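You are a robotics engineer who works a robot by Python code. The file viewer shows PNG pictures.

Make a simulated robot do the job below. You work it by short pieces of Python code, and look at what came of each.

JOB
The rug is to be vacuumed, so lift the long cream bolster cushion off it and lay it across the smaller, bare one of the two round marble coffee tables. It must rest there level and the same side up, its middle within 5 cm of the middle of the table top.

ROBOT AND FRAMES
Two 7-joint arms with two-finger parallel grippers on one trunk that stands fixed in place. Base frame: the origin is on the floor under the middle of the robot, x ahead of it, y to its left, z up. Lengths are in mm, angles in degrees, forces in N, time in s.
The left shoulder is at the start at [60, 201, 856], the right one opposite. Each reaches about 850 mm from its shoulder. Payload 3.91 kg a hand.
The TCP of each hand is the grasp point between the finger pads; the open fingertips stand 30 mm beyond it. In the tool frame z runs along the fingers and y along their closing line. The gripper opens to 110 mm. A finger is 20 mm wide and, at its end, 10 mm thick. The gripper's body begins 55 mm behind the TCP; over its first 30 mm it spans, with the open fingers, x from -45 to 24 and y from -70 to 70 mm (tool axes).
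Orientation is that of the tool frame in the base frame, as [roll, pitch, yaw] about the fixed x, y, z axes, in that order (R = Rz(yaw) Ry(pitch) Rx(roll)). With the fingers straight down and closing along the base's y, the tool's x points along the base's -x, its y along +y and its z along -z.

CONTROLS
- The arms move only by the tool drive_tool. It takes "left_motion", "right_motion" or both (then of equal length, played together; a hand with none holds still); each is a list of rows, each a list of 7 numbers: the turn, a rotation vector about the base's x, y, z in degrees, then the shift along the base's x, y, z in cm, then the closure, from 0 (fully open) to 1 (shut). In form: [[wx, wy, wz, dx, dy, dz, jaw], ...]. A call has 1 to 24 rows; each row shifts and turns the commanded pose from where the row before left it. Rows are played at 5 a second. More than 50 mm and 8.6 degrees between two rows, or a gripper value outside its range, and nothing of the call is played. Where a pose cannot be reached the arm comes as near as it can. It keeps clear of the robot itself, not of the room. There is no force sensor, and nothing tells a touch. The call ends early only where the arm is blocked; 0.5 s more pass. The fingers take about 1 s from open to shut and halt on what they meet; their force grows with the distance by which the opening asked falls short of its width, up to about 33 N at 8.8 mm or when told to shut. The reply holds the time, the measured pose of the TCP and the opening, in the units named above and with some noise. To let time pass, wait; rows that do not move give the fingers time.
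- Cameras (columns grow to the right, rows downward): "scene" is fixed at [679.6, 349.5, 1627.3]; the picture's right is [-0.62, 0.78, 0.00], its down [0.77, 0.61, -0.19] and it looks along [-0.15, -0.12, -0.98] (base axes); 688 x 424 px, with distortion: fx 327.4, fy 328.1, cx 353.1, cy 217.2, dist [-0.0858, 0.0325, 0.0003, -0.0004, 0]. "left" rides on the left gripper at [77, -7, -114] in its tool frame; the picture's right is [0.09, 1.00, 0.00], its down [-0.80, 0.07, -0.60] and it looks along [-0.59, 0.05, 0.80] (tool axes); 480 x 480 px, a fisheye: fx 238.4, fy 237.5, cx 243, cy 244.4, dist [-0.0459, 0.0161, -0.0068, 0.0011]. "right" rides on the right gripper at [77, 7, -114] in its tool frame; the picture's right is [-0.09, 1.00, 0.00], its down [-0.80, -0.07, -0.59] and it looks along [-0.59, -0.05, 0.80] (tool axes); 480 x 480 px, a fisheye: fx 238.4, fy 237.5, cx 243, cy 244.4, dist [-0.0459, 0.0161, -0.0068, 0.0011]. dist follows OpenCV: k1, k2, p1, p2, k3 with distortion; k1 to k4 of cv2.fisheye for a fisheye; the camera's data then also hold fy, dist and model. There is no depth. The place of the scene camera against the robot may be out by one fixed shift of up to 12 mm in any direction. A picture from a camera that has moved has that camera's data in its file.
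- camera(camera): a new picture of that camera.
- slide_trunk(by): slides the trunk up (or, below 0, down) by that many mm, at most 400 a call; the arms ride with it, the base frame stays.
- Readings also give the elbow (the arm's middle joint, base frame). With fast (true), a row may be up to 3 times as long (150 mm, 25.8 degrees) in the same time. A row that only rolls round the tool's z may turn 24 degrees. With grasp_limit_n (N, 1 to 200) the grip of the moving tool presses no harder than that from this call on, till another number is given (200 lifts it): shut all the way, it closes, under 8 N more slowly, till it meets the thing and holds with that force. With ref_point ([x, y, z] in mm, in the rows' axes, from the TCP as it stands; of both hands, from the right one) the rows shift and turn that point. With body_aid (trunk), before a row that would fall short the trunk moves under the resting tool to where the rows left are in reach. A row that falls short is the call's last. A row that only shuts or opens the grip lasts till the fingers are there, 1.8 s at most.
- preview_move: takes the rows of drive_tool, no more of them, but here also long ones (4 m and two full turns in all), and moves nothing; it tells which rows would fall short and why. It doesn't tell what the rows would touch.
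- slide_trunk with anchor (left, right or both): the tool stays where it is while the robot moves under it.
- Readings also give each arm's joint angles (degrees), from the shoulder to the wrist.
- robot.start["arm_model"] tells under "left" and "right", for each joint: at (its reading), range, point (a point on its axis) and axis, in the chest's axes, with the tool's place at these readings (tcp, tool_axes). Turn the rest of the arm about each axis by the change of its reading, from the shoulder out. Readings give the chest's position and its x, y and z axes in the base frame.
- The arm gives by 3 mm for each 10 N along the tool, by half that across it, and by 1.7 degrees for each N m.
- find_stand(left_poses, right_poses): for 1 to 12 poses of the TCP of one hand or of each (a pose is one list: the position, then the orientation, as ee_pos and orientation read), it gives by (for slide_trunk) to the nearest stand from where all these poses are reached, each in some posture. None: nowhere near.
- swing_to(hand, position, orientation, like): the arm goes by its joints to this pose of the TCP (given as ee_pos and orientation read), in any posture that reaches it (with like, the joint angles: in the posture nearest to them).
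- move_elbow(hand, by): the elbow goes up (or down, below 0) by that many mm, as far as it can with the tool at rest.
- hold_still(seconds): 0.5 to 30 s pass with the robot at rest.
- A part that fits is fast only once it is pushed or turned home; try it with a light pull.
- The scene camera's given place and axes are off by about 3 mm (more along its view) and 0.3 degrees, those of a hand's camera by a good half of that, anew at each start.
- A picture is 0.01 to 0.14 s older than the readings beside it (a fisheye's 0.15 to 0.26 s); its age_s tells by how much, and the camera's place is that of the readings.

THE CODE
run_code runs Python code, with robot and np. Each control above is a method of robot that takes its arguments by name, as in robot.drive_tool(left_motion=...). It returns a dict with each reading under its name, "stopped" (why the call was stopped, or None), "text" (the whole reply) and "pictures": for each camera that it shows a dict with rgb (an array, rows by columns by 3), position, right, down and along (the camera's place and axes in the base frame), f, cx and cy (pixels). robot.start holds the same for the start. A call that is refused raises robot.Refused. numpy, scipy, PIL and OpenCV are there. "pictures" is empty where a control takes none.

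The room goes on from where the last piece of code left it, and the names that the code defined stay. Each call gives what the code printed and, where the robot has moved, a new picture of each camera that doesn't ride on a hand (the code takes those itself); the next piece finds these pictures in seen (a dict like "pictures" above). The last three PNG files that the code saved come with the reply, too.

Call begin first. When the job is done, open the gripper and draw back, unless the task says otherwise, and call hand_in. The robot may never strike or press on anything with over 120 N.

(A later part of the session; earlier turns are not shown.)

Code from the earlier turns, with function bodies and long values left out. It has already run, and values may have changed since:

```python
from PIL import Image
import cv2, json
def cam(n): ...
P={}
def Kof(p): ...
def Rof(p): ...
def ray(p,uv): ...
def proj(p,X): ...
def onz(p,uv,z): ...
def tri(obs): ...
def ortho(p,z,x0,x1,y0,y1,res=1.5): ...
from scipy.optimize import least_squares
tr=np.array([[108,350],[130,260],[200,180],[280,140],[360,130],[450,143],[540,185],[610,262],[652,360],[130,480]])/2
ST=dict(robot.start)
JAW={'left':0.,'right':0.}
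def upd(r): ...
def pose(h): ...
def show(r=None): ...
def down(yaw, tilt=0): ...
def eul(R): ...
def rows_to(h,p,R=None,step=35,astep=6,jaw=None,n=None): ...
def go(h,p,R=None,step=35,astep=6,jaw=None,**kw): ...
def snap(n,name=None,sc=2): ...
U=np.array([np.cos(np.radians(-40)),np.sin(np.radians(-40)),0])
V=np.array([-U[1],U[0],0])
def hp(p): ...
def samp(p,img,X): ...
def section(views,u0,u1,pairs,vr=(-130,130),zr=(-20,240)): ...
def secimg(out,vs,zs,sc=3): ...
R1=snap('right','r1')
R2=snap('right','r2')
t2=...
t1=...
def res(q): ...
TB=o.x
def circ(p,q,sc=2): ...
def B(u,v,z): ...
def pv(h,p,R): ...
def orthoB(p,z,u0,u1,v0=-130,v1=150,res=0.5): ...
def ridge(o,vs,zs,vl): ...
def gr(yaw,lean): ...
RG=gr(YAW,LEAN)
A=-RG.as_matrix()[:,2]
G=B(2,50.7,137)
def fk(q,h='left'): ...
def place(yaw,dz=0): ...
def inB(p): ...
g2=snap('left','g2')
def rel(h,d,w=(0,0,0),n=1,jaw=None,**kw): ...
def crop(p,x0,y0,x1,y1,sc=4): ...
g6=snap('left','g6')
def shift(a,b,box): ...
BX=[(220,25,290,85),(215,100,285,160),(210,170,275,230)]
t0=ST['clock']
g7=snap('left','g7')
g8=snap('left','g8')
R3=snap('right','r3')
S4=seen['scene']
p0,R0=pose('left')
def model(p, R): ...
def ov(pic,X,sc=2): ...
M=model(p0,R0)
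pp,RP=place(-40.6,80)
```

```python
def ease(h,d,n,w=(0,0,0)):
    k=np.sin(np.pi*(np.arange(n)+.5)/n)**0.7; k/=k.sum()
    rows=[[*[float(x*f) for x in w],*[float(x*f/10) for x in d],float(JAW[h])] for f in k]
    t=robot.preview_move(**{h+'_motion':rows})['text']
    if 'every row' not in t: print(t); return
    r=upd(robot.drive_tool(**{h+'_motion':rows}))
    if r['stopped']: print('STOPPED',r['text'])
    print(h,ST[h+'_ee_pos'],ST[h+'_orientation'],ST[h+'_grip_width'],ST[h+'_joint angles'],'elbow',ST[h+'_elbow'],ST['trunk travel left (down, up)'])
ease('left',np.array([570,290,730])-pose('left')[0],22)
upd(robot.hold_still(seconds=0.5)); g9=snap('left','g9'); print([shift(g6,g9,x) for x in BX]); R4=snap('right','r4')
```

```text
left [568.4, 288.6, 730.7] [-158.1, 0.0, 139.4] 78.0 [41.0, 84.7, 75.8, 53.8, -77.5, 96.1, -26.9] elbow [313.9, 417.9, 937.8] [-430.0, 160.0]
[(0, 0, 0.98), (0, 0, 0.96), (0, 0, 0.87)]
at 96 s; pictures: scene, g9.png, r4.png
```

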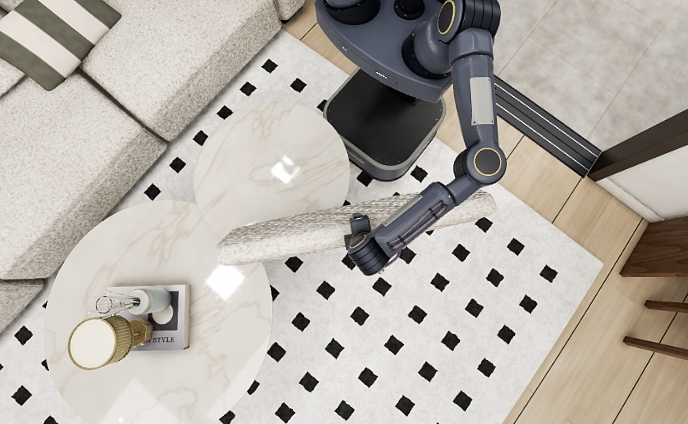

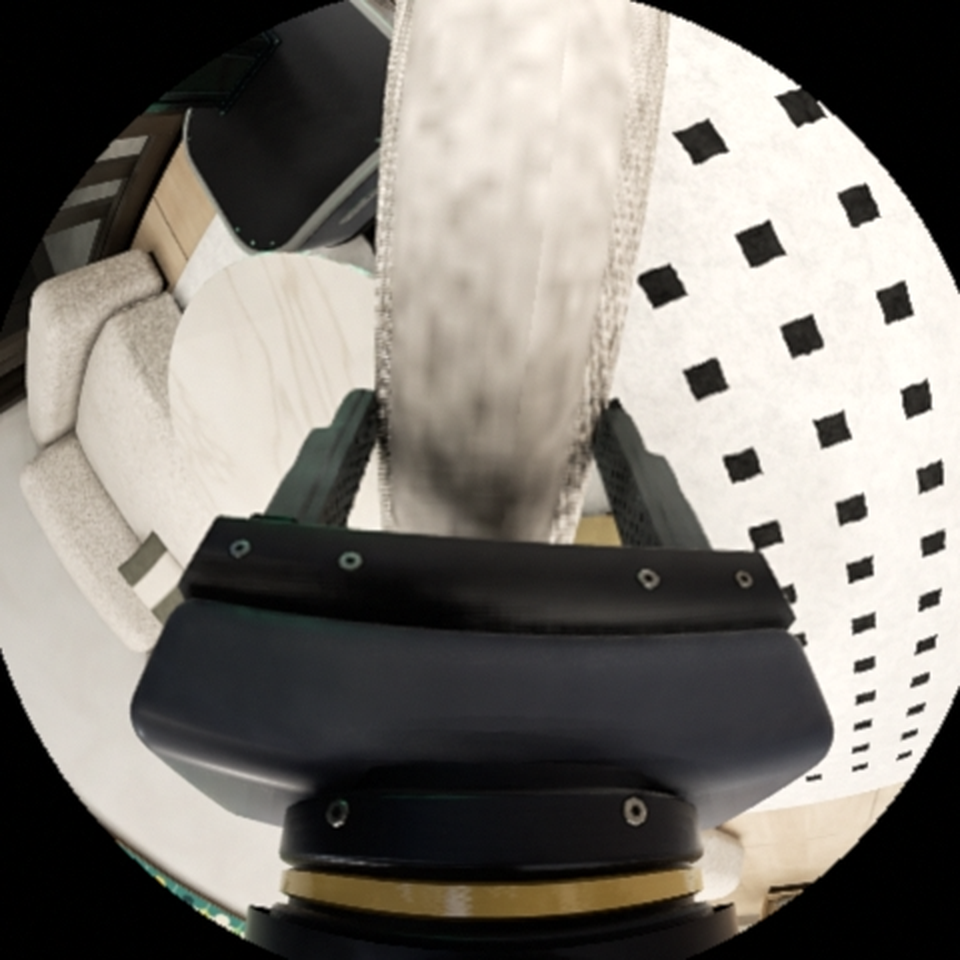

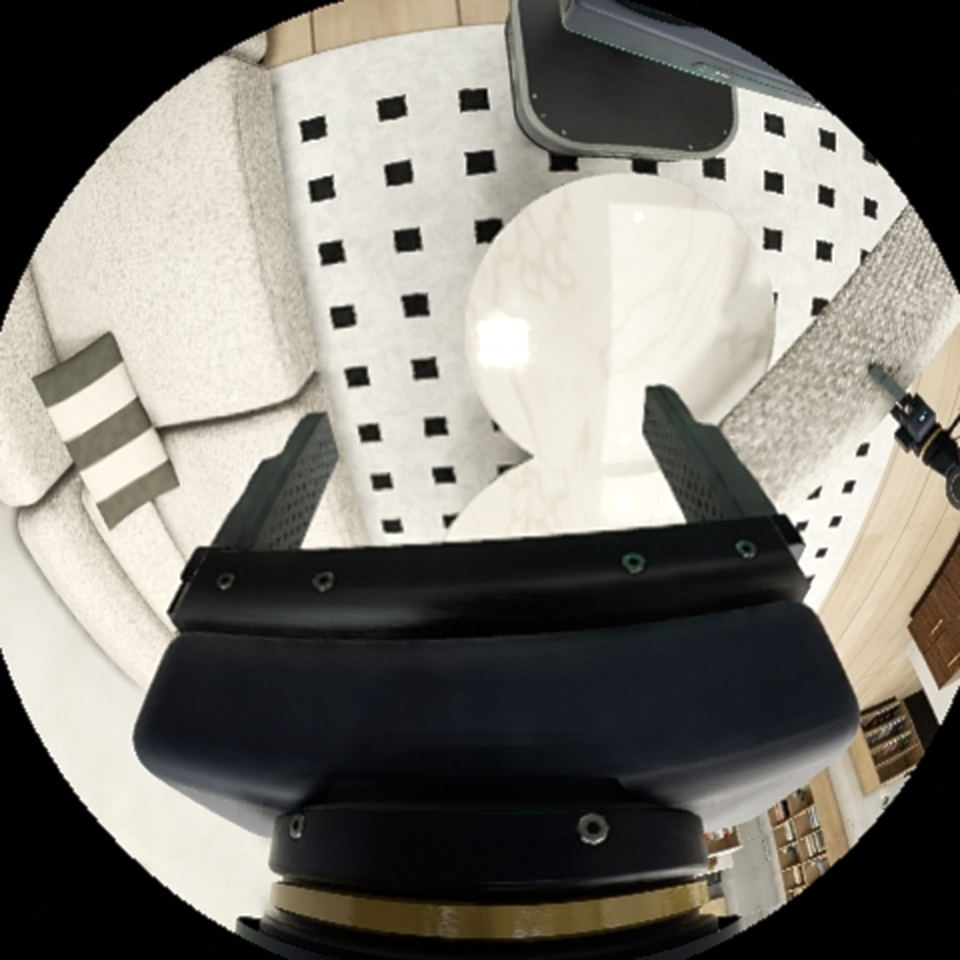

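```python
pp,RP=place(-40.6,80); pp[2]=728
ease('left',pp-pose('left')[0],24)
upd(robot.hold_still(seconds=0.5)); g10=snap('left','g10'); print([shift(g6,g10,x) for x in BX]); R5=cam('right'); S5=cam('scene')
M=model(*pose('left'))
Image.fromarray(ov(S5,M)).save('a.png'); Image.fromarray(ov(R5,M)).save('b.png')
```

```text
left [601.8, -68.8, 729.3] [-158.1, -0.1, 139.4] 78.0 [-3.2, 99.2, 73.4, 28.1, -75.0, 87.7, -7.7] elbow [393.1, 163.4, 939.7] [-430.0, 160.0]
[(0, 0, 0.98), (0, 0, 0.93), (0, 0, 0.93)]
at 102 s; pictures: scene, g10.png, a.png, b.png
```

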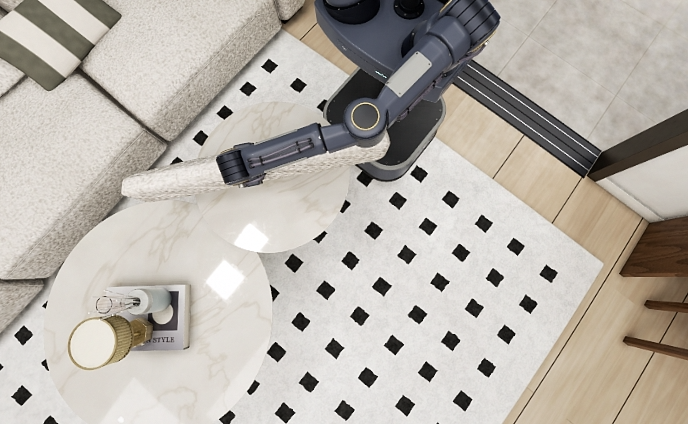

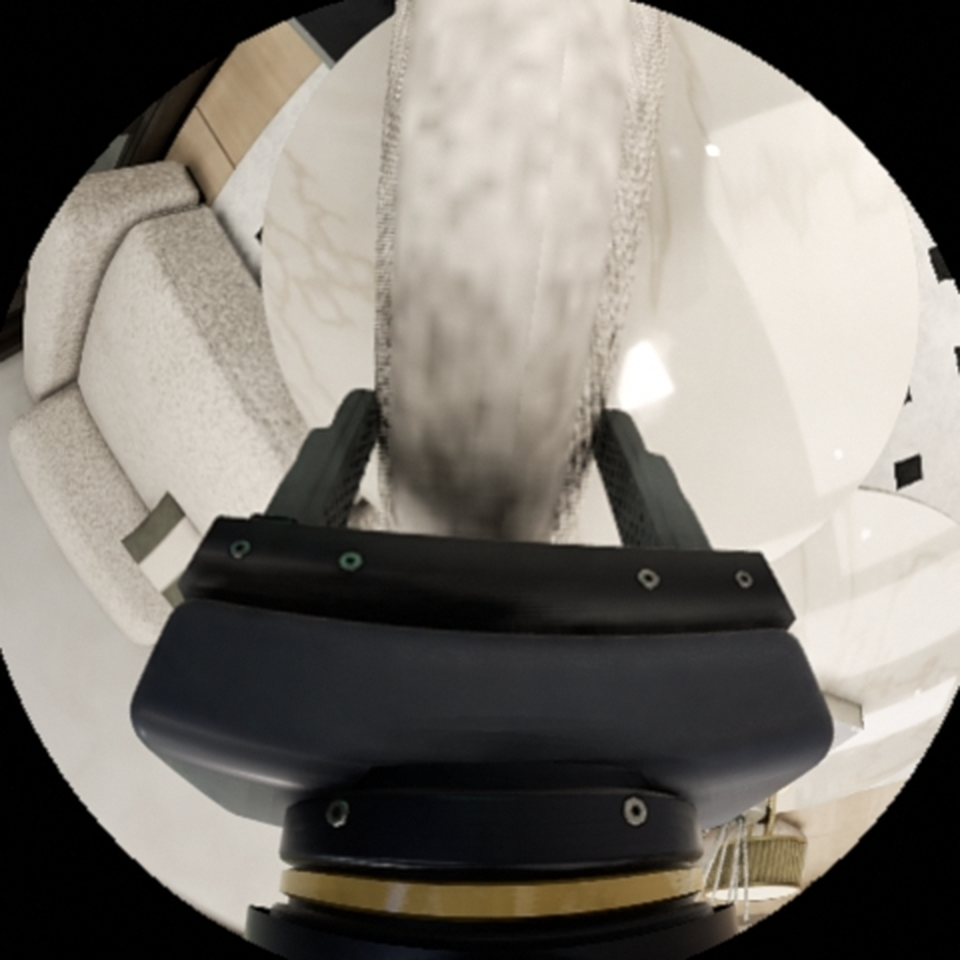

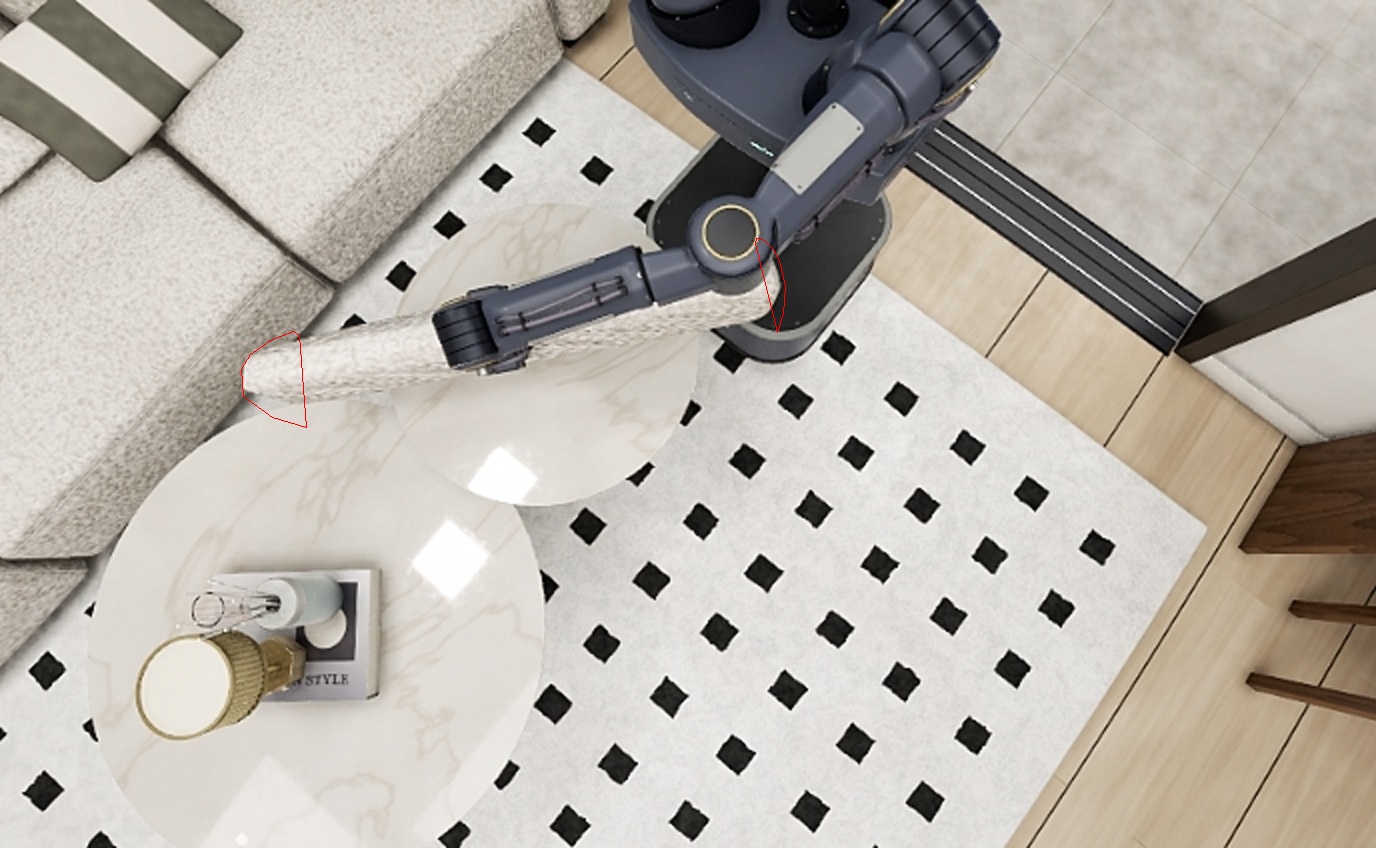

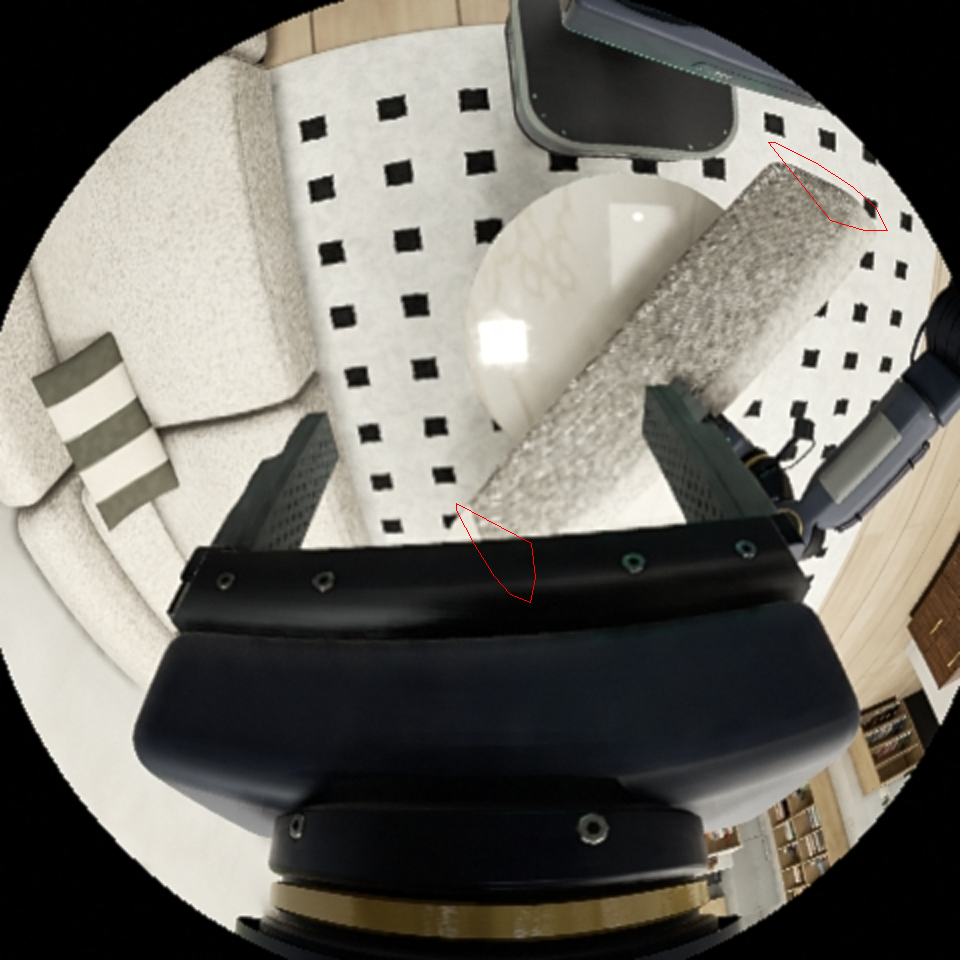

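```python
tl=np.array([[262,260],[270,170],[300,100],[360,35],[690,15],[780,60],[850,130],[900,215],[918,300],[908,400],[870,475],[820,527],[280,370]])/2
def res(q):
    return np.concatenate([np.linalg.norm(onz(p,t,q[2])[:,:2]-q[:2],axis=1)-q[3] for p,t in [(R1,t1),(R2,t2),(P['right'],tr),(g10,tl)]])
o=least_squares(res,TB,loss='soft_l1',f_scale=3);print(o.x,o.fun[-13:])
Image.fromarray(circ(g10,o.x)).save('a.png')
upd(robot.slide_trunk(by=-45)); print(ST['left_ee_pos'])
for i in range(3):
    rel('left',[0,0,-6],n=3); upd(robot.hold_still(seconds=0.5)); g=cam('left'); print([shift(g10,g,x) for x in BX])
g11=snap('left','g11')
```

```text
[ 574.2 -103.2  514.2  281.2] [ -5.5   2.4   5.2   1.7 -28.6 -20.3 -14.7  -5.5  -0.4   4.9   4.3   1.3
  -1.6]
[603.6, -68.7, 684.6]
left [602.2, -69.7, 677.2] [-158.1, -0.1, 139.4] 78.0 [-3.4, 100.6, 75.3, 26.7, -77.1, 87.6, -8.5] elbow [391.0, 161.6, 893.6] [-385.0, 205.0]
[(0, 0, 0.99), (0, 0, 0.98), (0, 0, 0.98)]
left [603.7, -67.7, 672.1] [-158.1, -0.1, 139.4] 78.0 [-3.3, 101.0, 75.0, 26.5, -77.1, 87.1, -8.9] elbow [389.7, 161.6, 890.9] [-385.0, 205.0]
[(0, 0, 0.99), (0, 0, 0.99), (0, 0, 0.98)]
left [603.5, -68.9, 667.1] [-158.1, -0.1, 139.4] 78.0 [-3.7, 101.6, 74.8, 25.3, -77.0, 86.7, -9.7] elbow [386.1, 159.7, 884.8] [-385.0, 205.0]
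[(0, 0, 0.99), (0, 0, 0.99), (0, 0, 0.97)]
at 108 s; pictures: scene, a.png, g11.png
```

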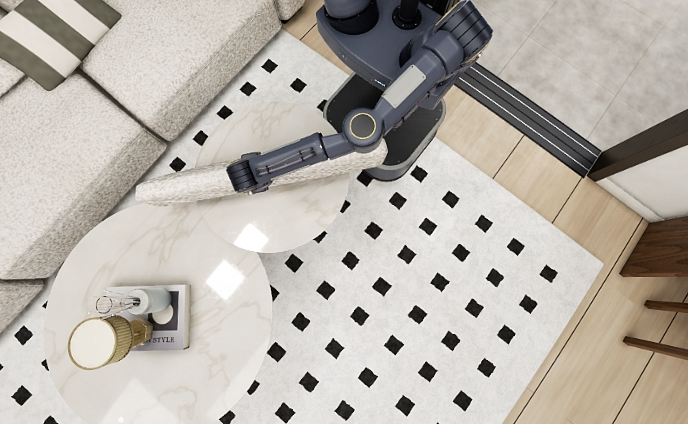

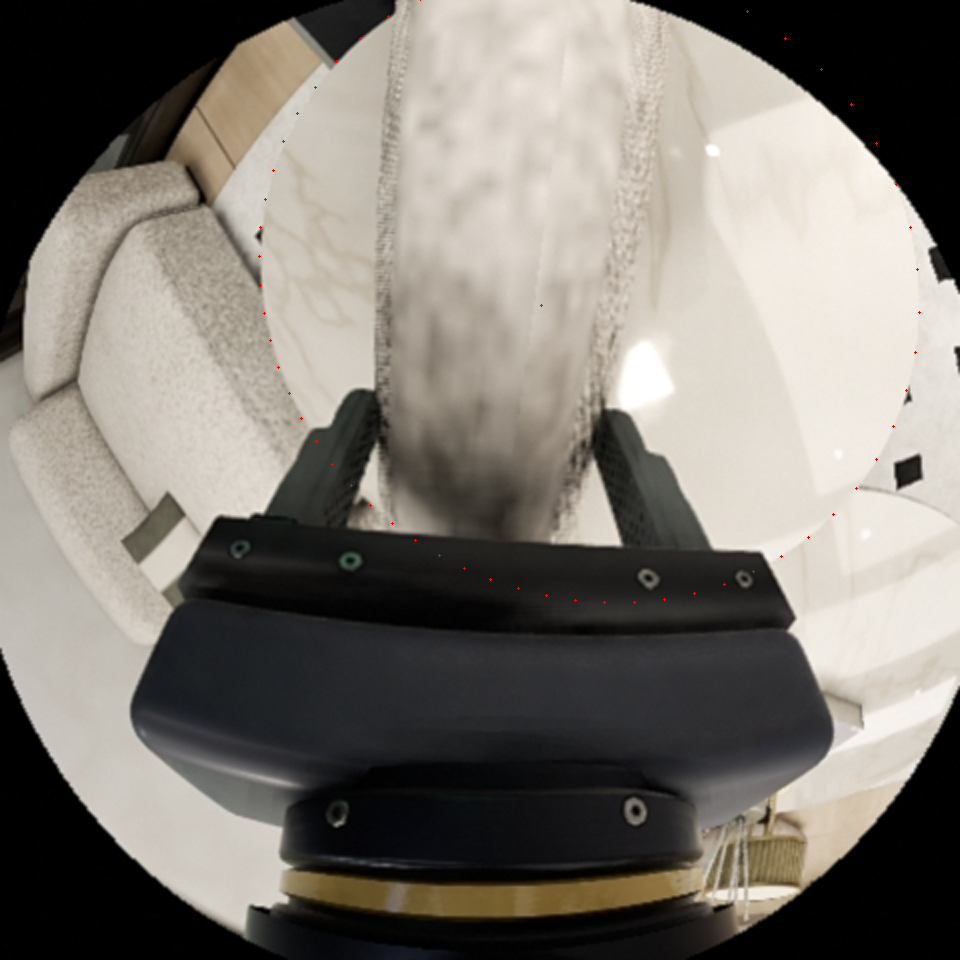

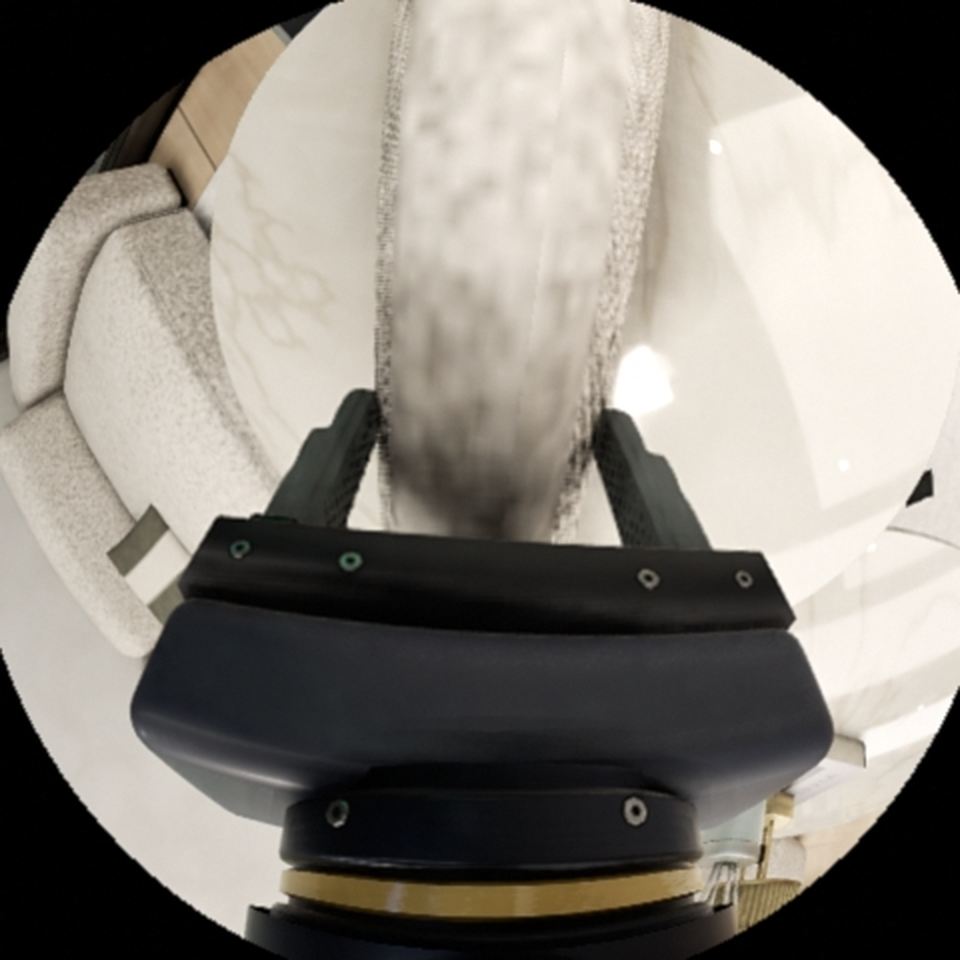

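```python
for i in range(5):
    rel('left',[0,0,-3],n=2); upd(robot.hold_still(seconds=0.5)); g=cam('left'); sh=[shift(g10,g,x) for x in BX]; print(sh,ST['left_ee_pos'],ST['left_grip_width'])
g12=snap('left','g12'); R6=snap('right','r6')
```

```text
left [604.6, -68.0, 664.1] [-158.1, -0.1, 139.4] 78.0 [-3.8, 101.8, 74.7, 24.8, -77.0, 86.6, -10.0] elbow [389.7, 157.1, 882.0] [-385.0, 205.0]
[(0, 0, 0.99), (0, 0, 0.98), (0, 0, 0.97)] [604.6, -68.0, 664.1] 78.0
left [602.9, -68.0, 662.5] [-157.4, 0.0, 139.3] 77.5 [-3.5, 102.0, 74.8, 24.9, -76.6, 86.5, -10.2] elbow [392.9, 154.9, 883.1] [-385.0, 205.0]
[(1, 0, 0.98), (1, 0, 0.98), (1, 0, 0.95)] [602.8, -67.8, 662.8] 77.2
left [601.5, -67.1, 660.2] [-156.9, 0.0, 139.5] 77.1 [-3.5, 102.3, 75.0, 24.2, -76.3, 86.6, -10.9] elbow [389.9, 159.9, 881.0] [-385.0, 205.0]
[(3, 1, 0.98), (3, 0, 0.97), (3, 0, 0.94)] [601.6, -67.1, 660.2] 77.2
left [602.7, -68.1, 658.9] [-156.6, 0.0, 139.4] 77.5 [-3.9, 102.6, 75.0, 23.3, -76.1, 86.5, -11.4] elbow [388.6, 153.2, 883.0] [-385.0, 205.0]
[(7, 1, 0.97), (6, 1, 0.95), (5, 2, 0.91)] [602.6, -68.1, 658.9] 77.4
left [603.0, -66.6, 655.7] [-156.8, 0.0, 139.5] 77.7 [-4.1, 102.9, 74.9, 22.4, -76.0, 86.5, -12.0] elbow [389.0, 151.5, 880.7] [-385.0, 205.0]
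[(10, 1, 0.95), (9, 2, 0.94), (8, 2, 0.87)] [602.7, -68.2, 654.7] 77.7
at 114 s; pictures: scene, g12.png, r6.png
```

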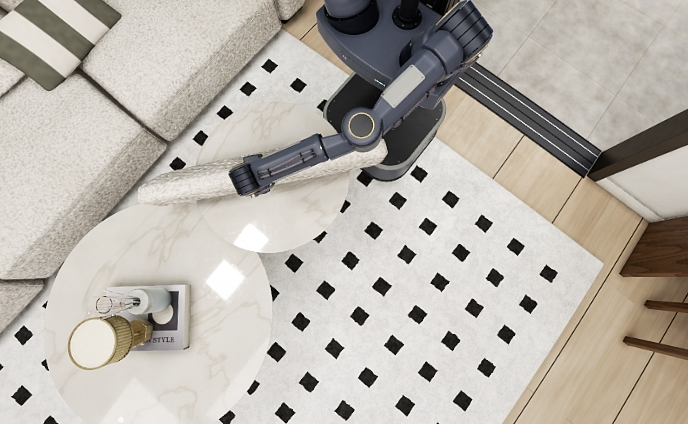

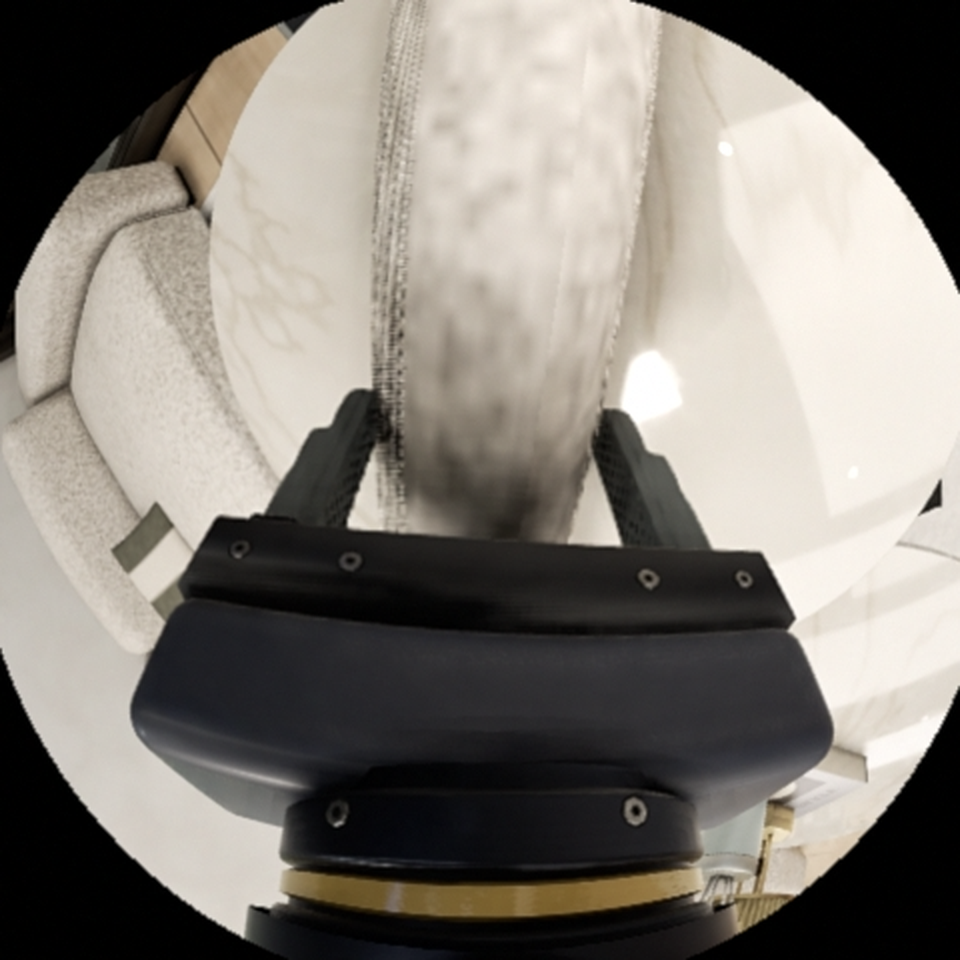

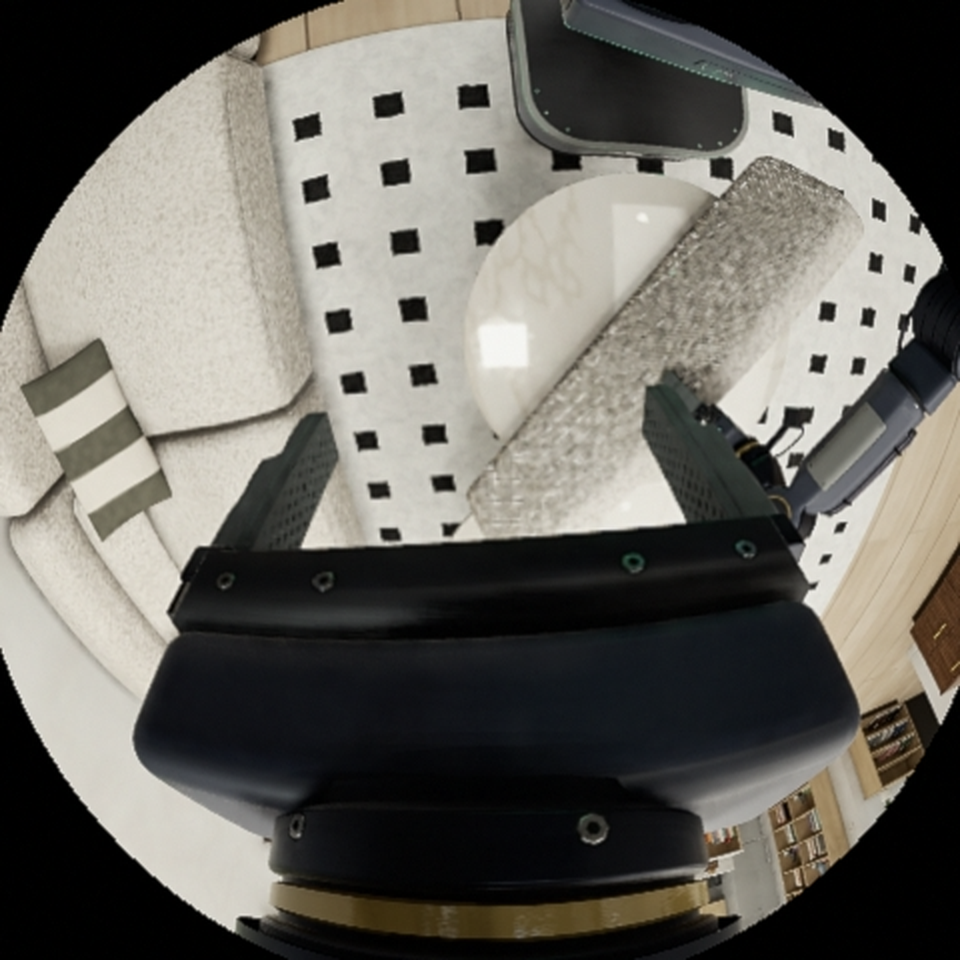

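```python
rows=[[0,0,0,0,0,0,float(j)] for j in list(np.linspace(0.34,0,10))+[0,0,0]]
r=upd(robot.drive_tool(left_motion=rows)); JAW['left']=0.
upd(robot.hold_still(seconds=1.0)); print(r['stopped'],ST['left_ee_pos'],ST['left_orientation'],ST['left_grip_width']); g13=snap('left','g13')
print([shift(g2,g13,x) for x in BX])
print(robot.preview_move(left_motion=[[0,0,0,*map(float,A*0.8),0]]*10)['text'])
```

```text
None [602.3, -69.0, 652.4] [-157.7, -0.1, 139.3] 110.0
[(-15, 2, 0.83), (-14, -5, 0.78), (-11, -11, 0.8)]
every row is in reach
at 118 s; pictures: scene, g13.png
```

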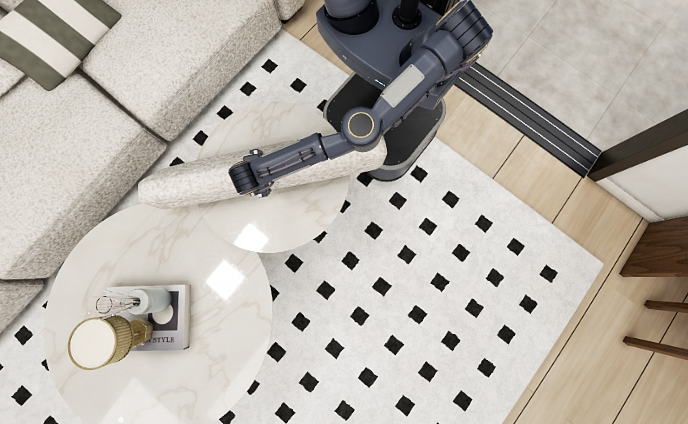

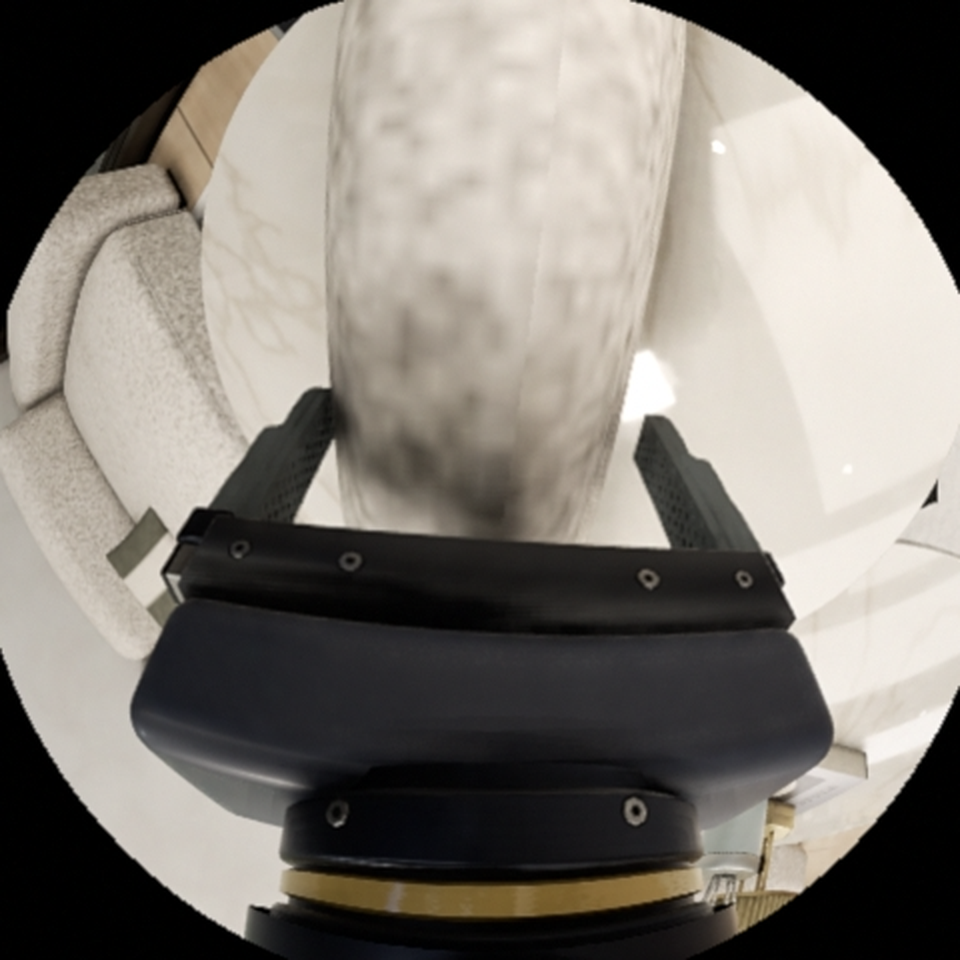

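```python
rel('left',[0,0,30],n=6)
rel('left',np.array([0,0,110])-10*V,n=8)
upd(robot.hold_still(seconds=0.5)); g14=snap('left','g14')
go('left',[520,-10,930],down(-40.6,10),step=25); upd(robot.hold_still(seconds=0.5)); H1=snap('left','h1')
go('left',[420,380,930],down(-40.6,0),step=30)
```

```text
left [602.1, -68.8, 682.0] [-157.9, -0.1, 139.3] 110.0 [-3.5, 99.9, 74.9, 26.9, -76.3, 88.0, -8.4] elbow [393.1, 161.4, 896.0] [-385.0, 205.0]
left [594.6, -77.6, 793.2] [-157.8, -0.2, 139.3] 110.0 [-5.0, 91.5, 79.6, 32.5, -75.7, 96.2, -0.9] elbow [395.8, 173.5, 946.8] [-385.0, 205.0]
left [521.1, -9.2, 927.8] [179.7, -9.8, 139.3] 110.0 [-5.9, 65.4, 60.5, 58.2, -62.7, 106.6, 14.5] elbow [366.1, 220.4, 1083.7] [-385.0, 205.0]
left [419.1, 379.0, 929.3] [-179.9, -0.2, 139.5] 110.0 [70.9, 31.7, 79.2, 94.4, -51.2, 85.5, -26.0] elbow [117.4, 459.4, 1152.9] [-385.0, 205.0]
at 129 s; pictures: scene, g14.png, h1.png
```

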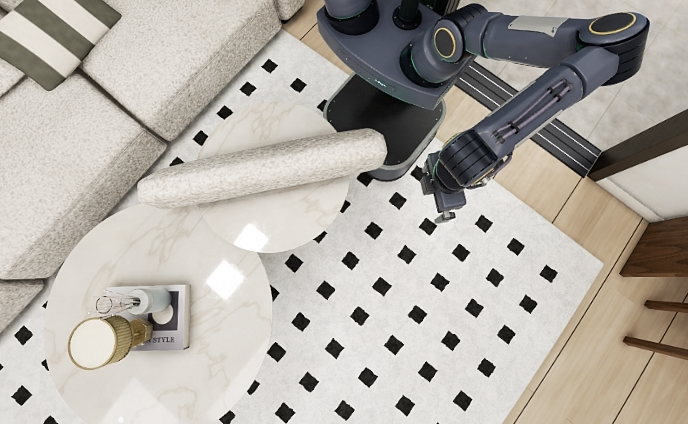

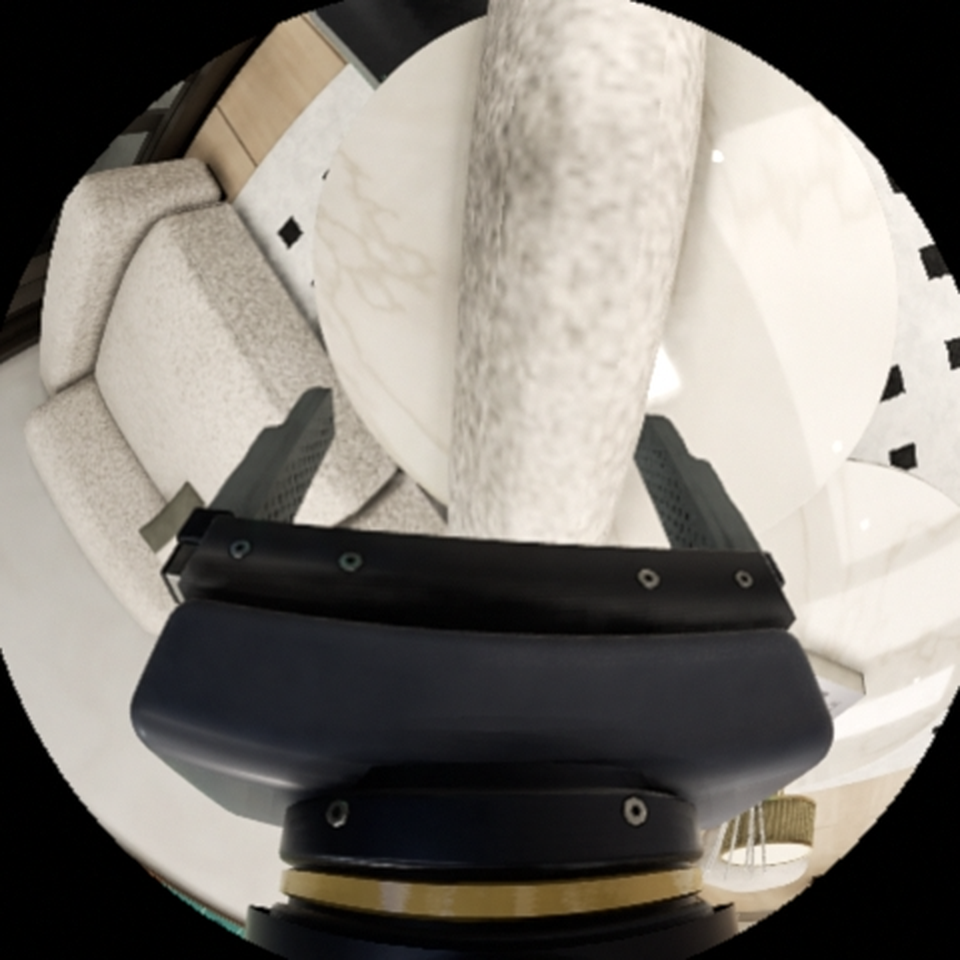

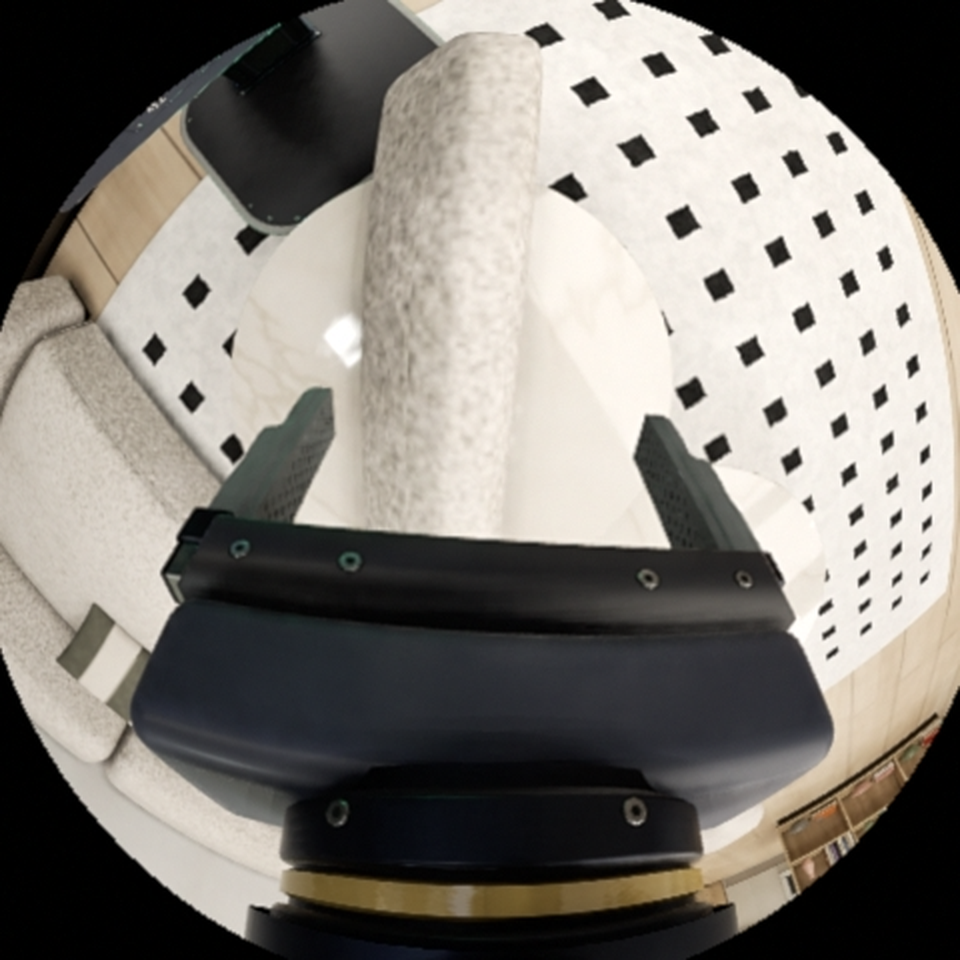

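```python
Sa=cam('scene'); upd(robot.hold_still(seconds=3)); Sb=cam('scene'); R7=cam('right'); H2=cam('left')
M=np.array([np.array([574,-103,510.])+(B(u,v,z)-B(2,4,0)) for u in (-394,398) for v,z in [(-78,8),(-78,25),(-40,88),(0,137),(30,160),(70,158),(87,95),(86,8)]])
def ov2(p):
    im=ov(p,M); c=circ(p,TB); m=(c[...,0]==255)&(c[...,1]==0); im[m]=(0,0,255)
    for k in (1,5,7):
        X=M[k]+np.linspace(0,1,40)[:,None]*(M[k+8]-M[k]); cv2.polylines(im,[((proj(p,X)+.5)*2).astype(int).reshape(-1,1,2)],False,(0,160,0),1)
    return im
Image.fromarray(ov2(Sb)).save('a.png'); Image.fromarray(np.hstack([ov2(H1),ov2(R7)])).save('b.png')
d=np.abs(cv2.GaussianBlur(Sb['rgb'],(0,0),1).astype(int)-cv2.GaussianBlur(robot.start['pictures']['scene']['rgb'],(0,0),1)).max(2)
d2=np.abs(cv2.GaussianBlur(Sb['rgb'],(0,0),1).astype(int)-cv2.GaussianBlur(Sa['rgb'],(0,0),1)).max(2)
Image.fromarray(np.clip(np.hstack([d,d2])*4,0,255).astype(np.uint8)).save('d.png'); show()
```

```text
clock 132.0
left_ee_pos [419.2, 378.9, 929.3]
left_orientation [-179.9, -0.2, 139.5]
left_grip_width 110.0
left_joint angles [70.9, 31.7, 79.2, 94.4, -51.3, 85.5, -26.0]
left_elbow [117.4, 459.4, 1152.9]
right_ee_pos [399.5, -332.5, 1087.4]
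right_orientation [179.9, 0.0, 180.0]
right_grip_width 110.0
right_joint angles [-20.3, 5.0, -23.4, 79.6, -18.0, 94.4, -4.7]
right_elbow [85.9, -307.5, 1258.3]
trunk travel left (down, up) [-385.0, 205.0]
stopped None
at 132 s; pictures: scene, a.png, b.png, d.png
```

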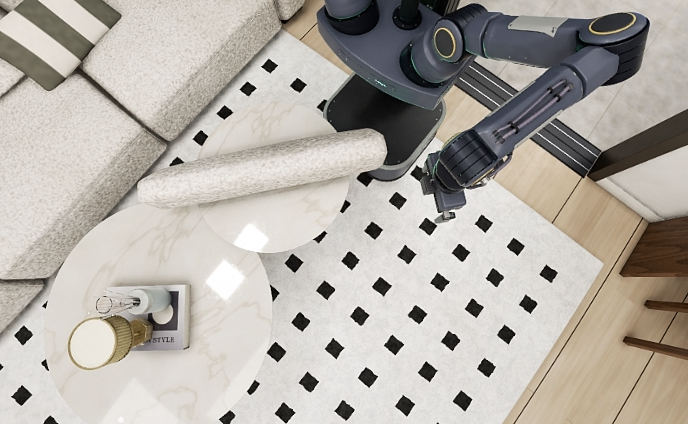

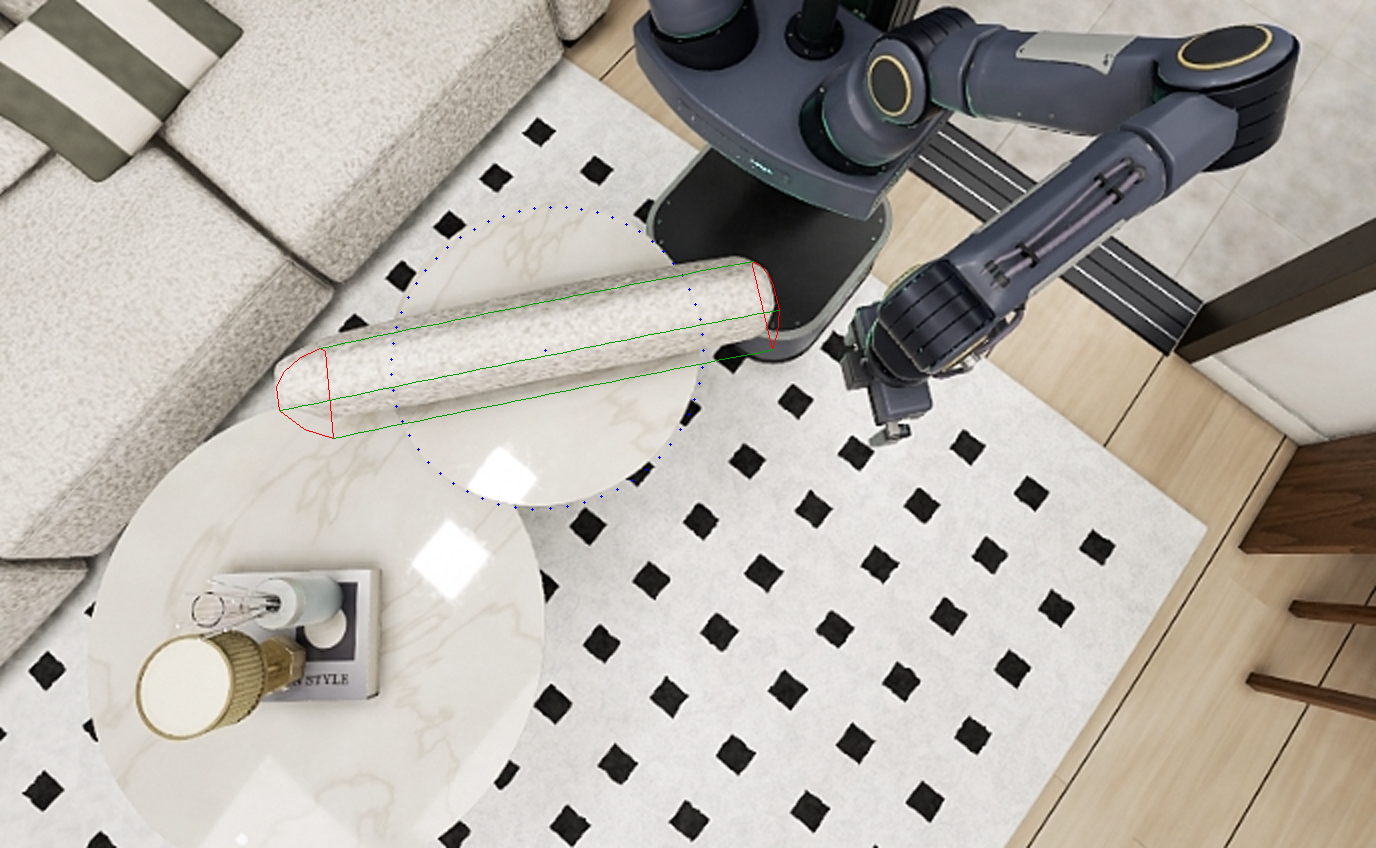

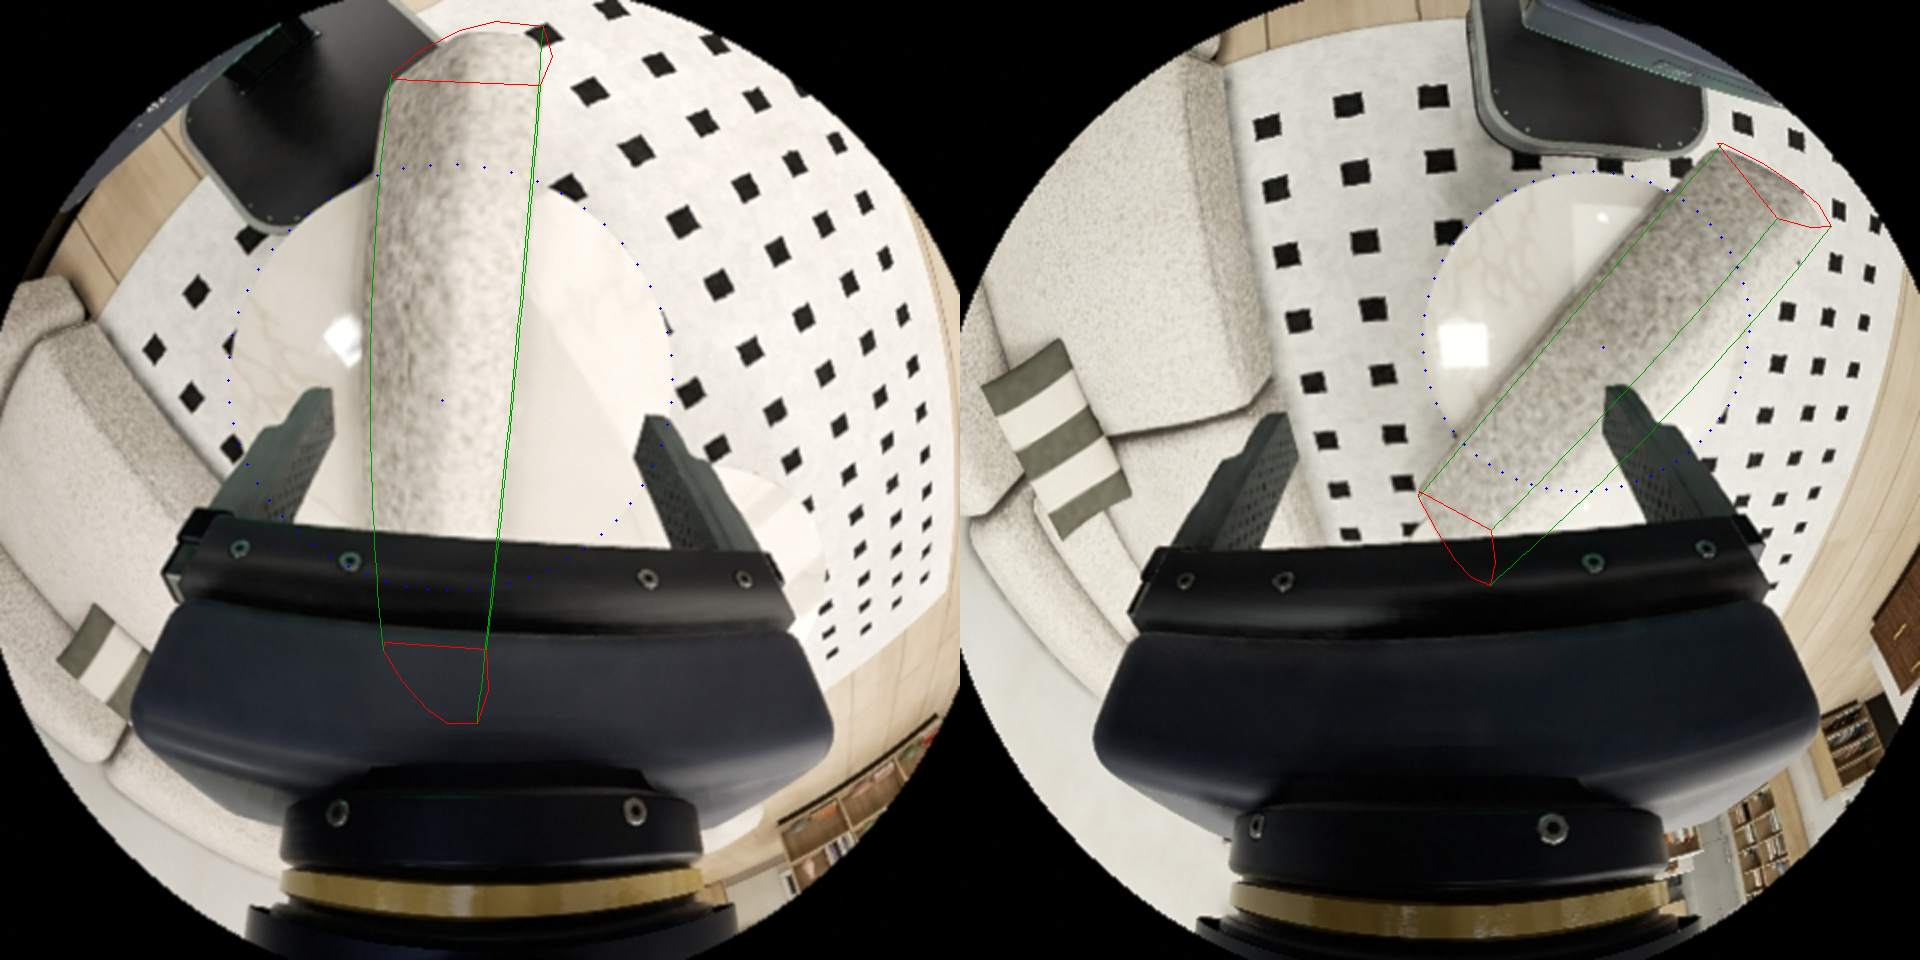

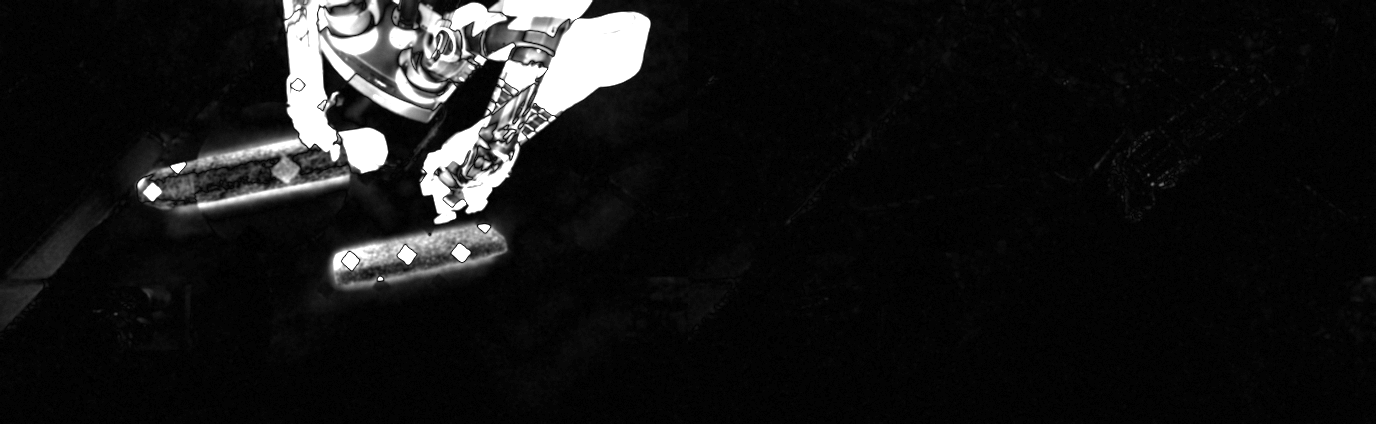

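Request:
hand_in()

```text
Handed in.
```

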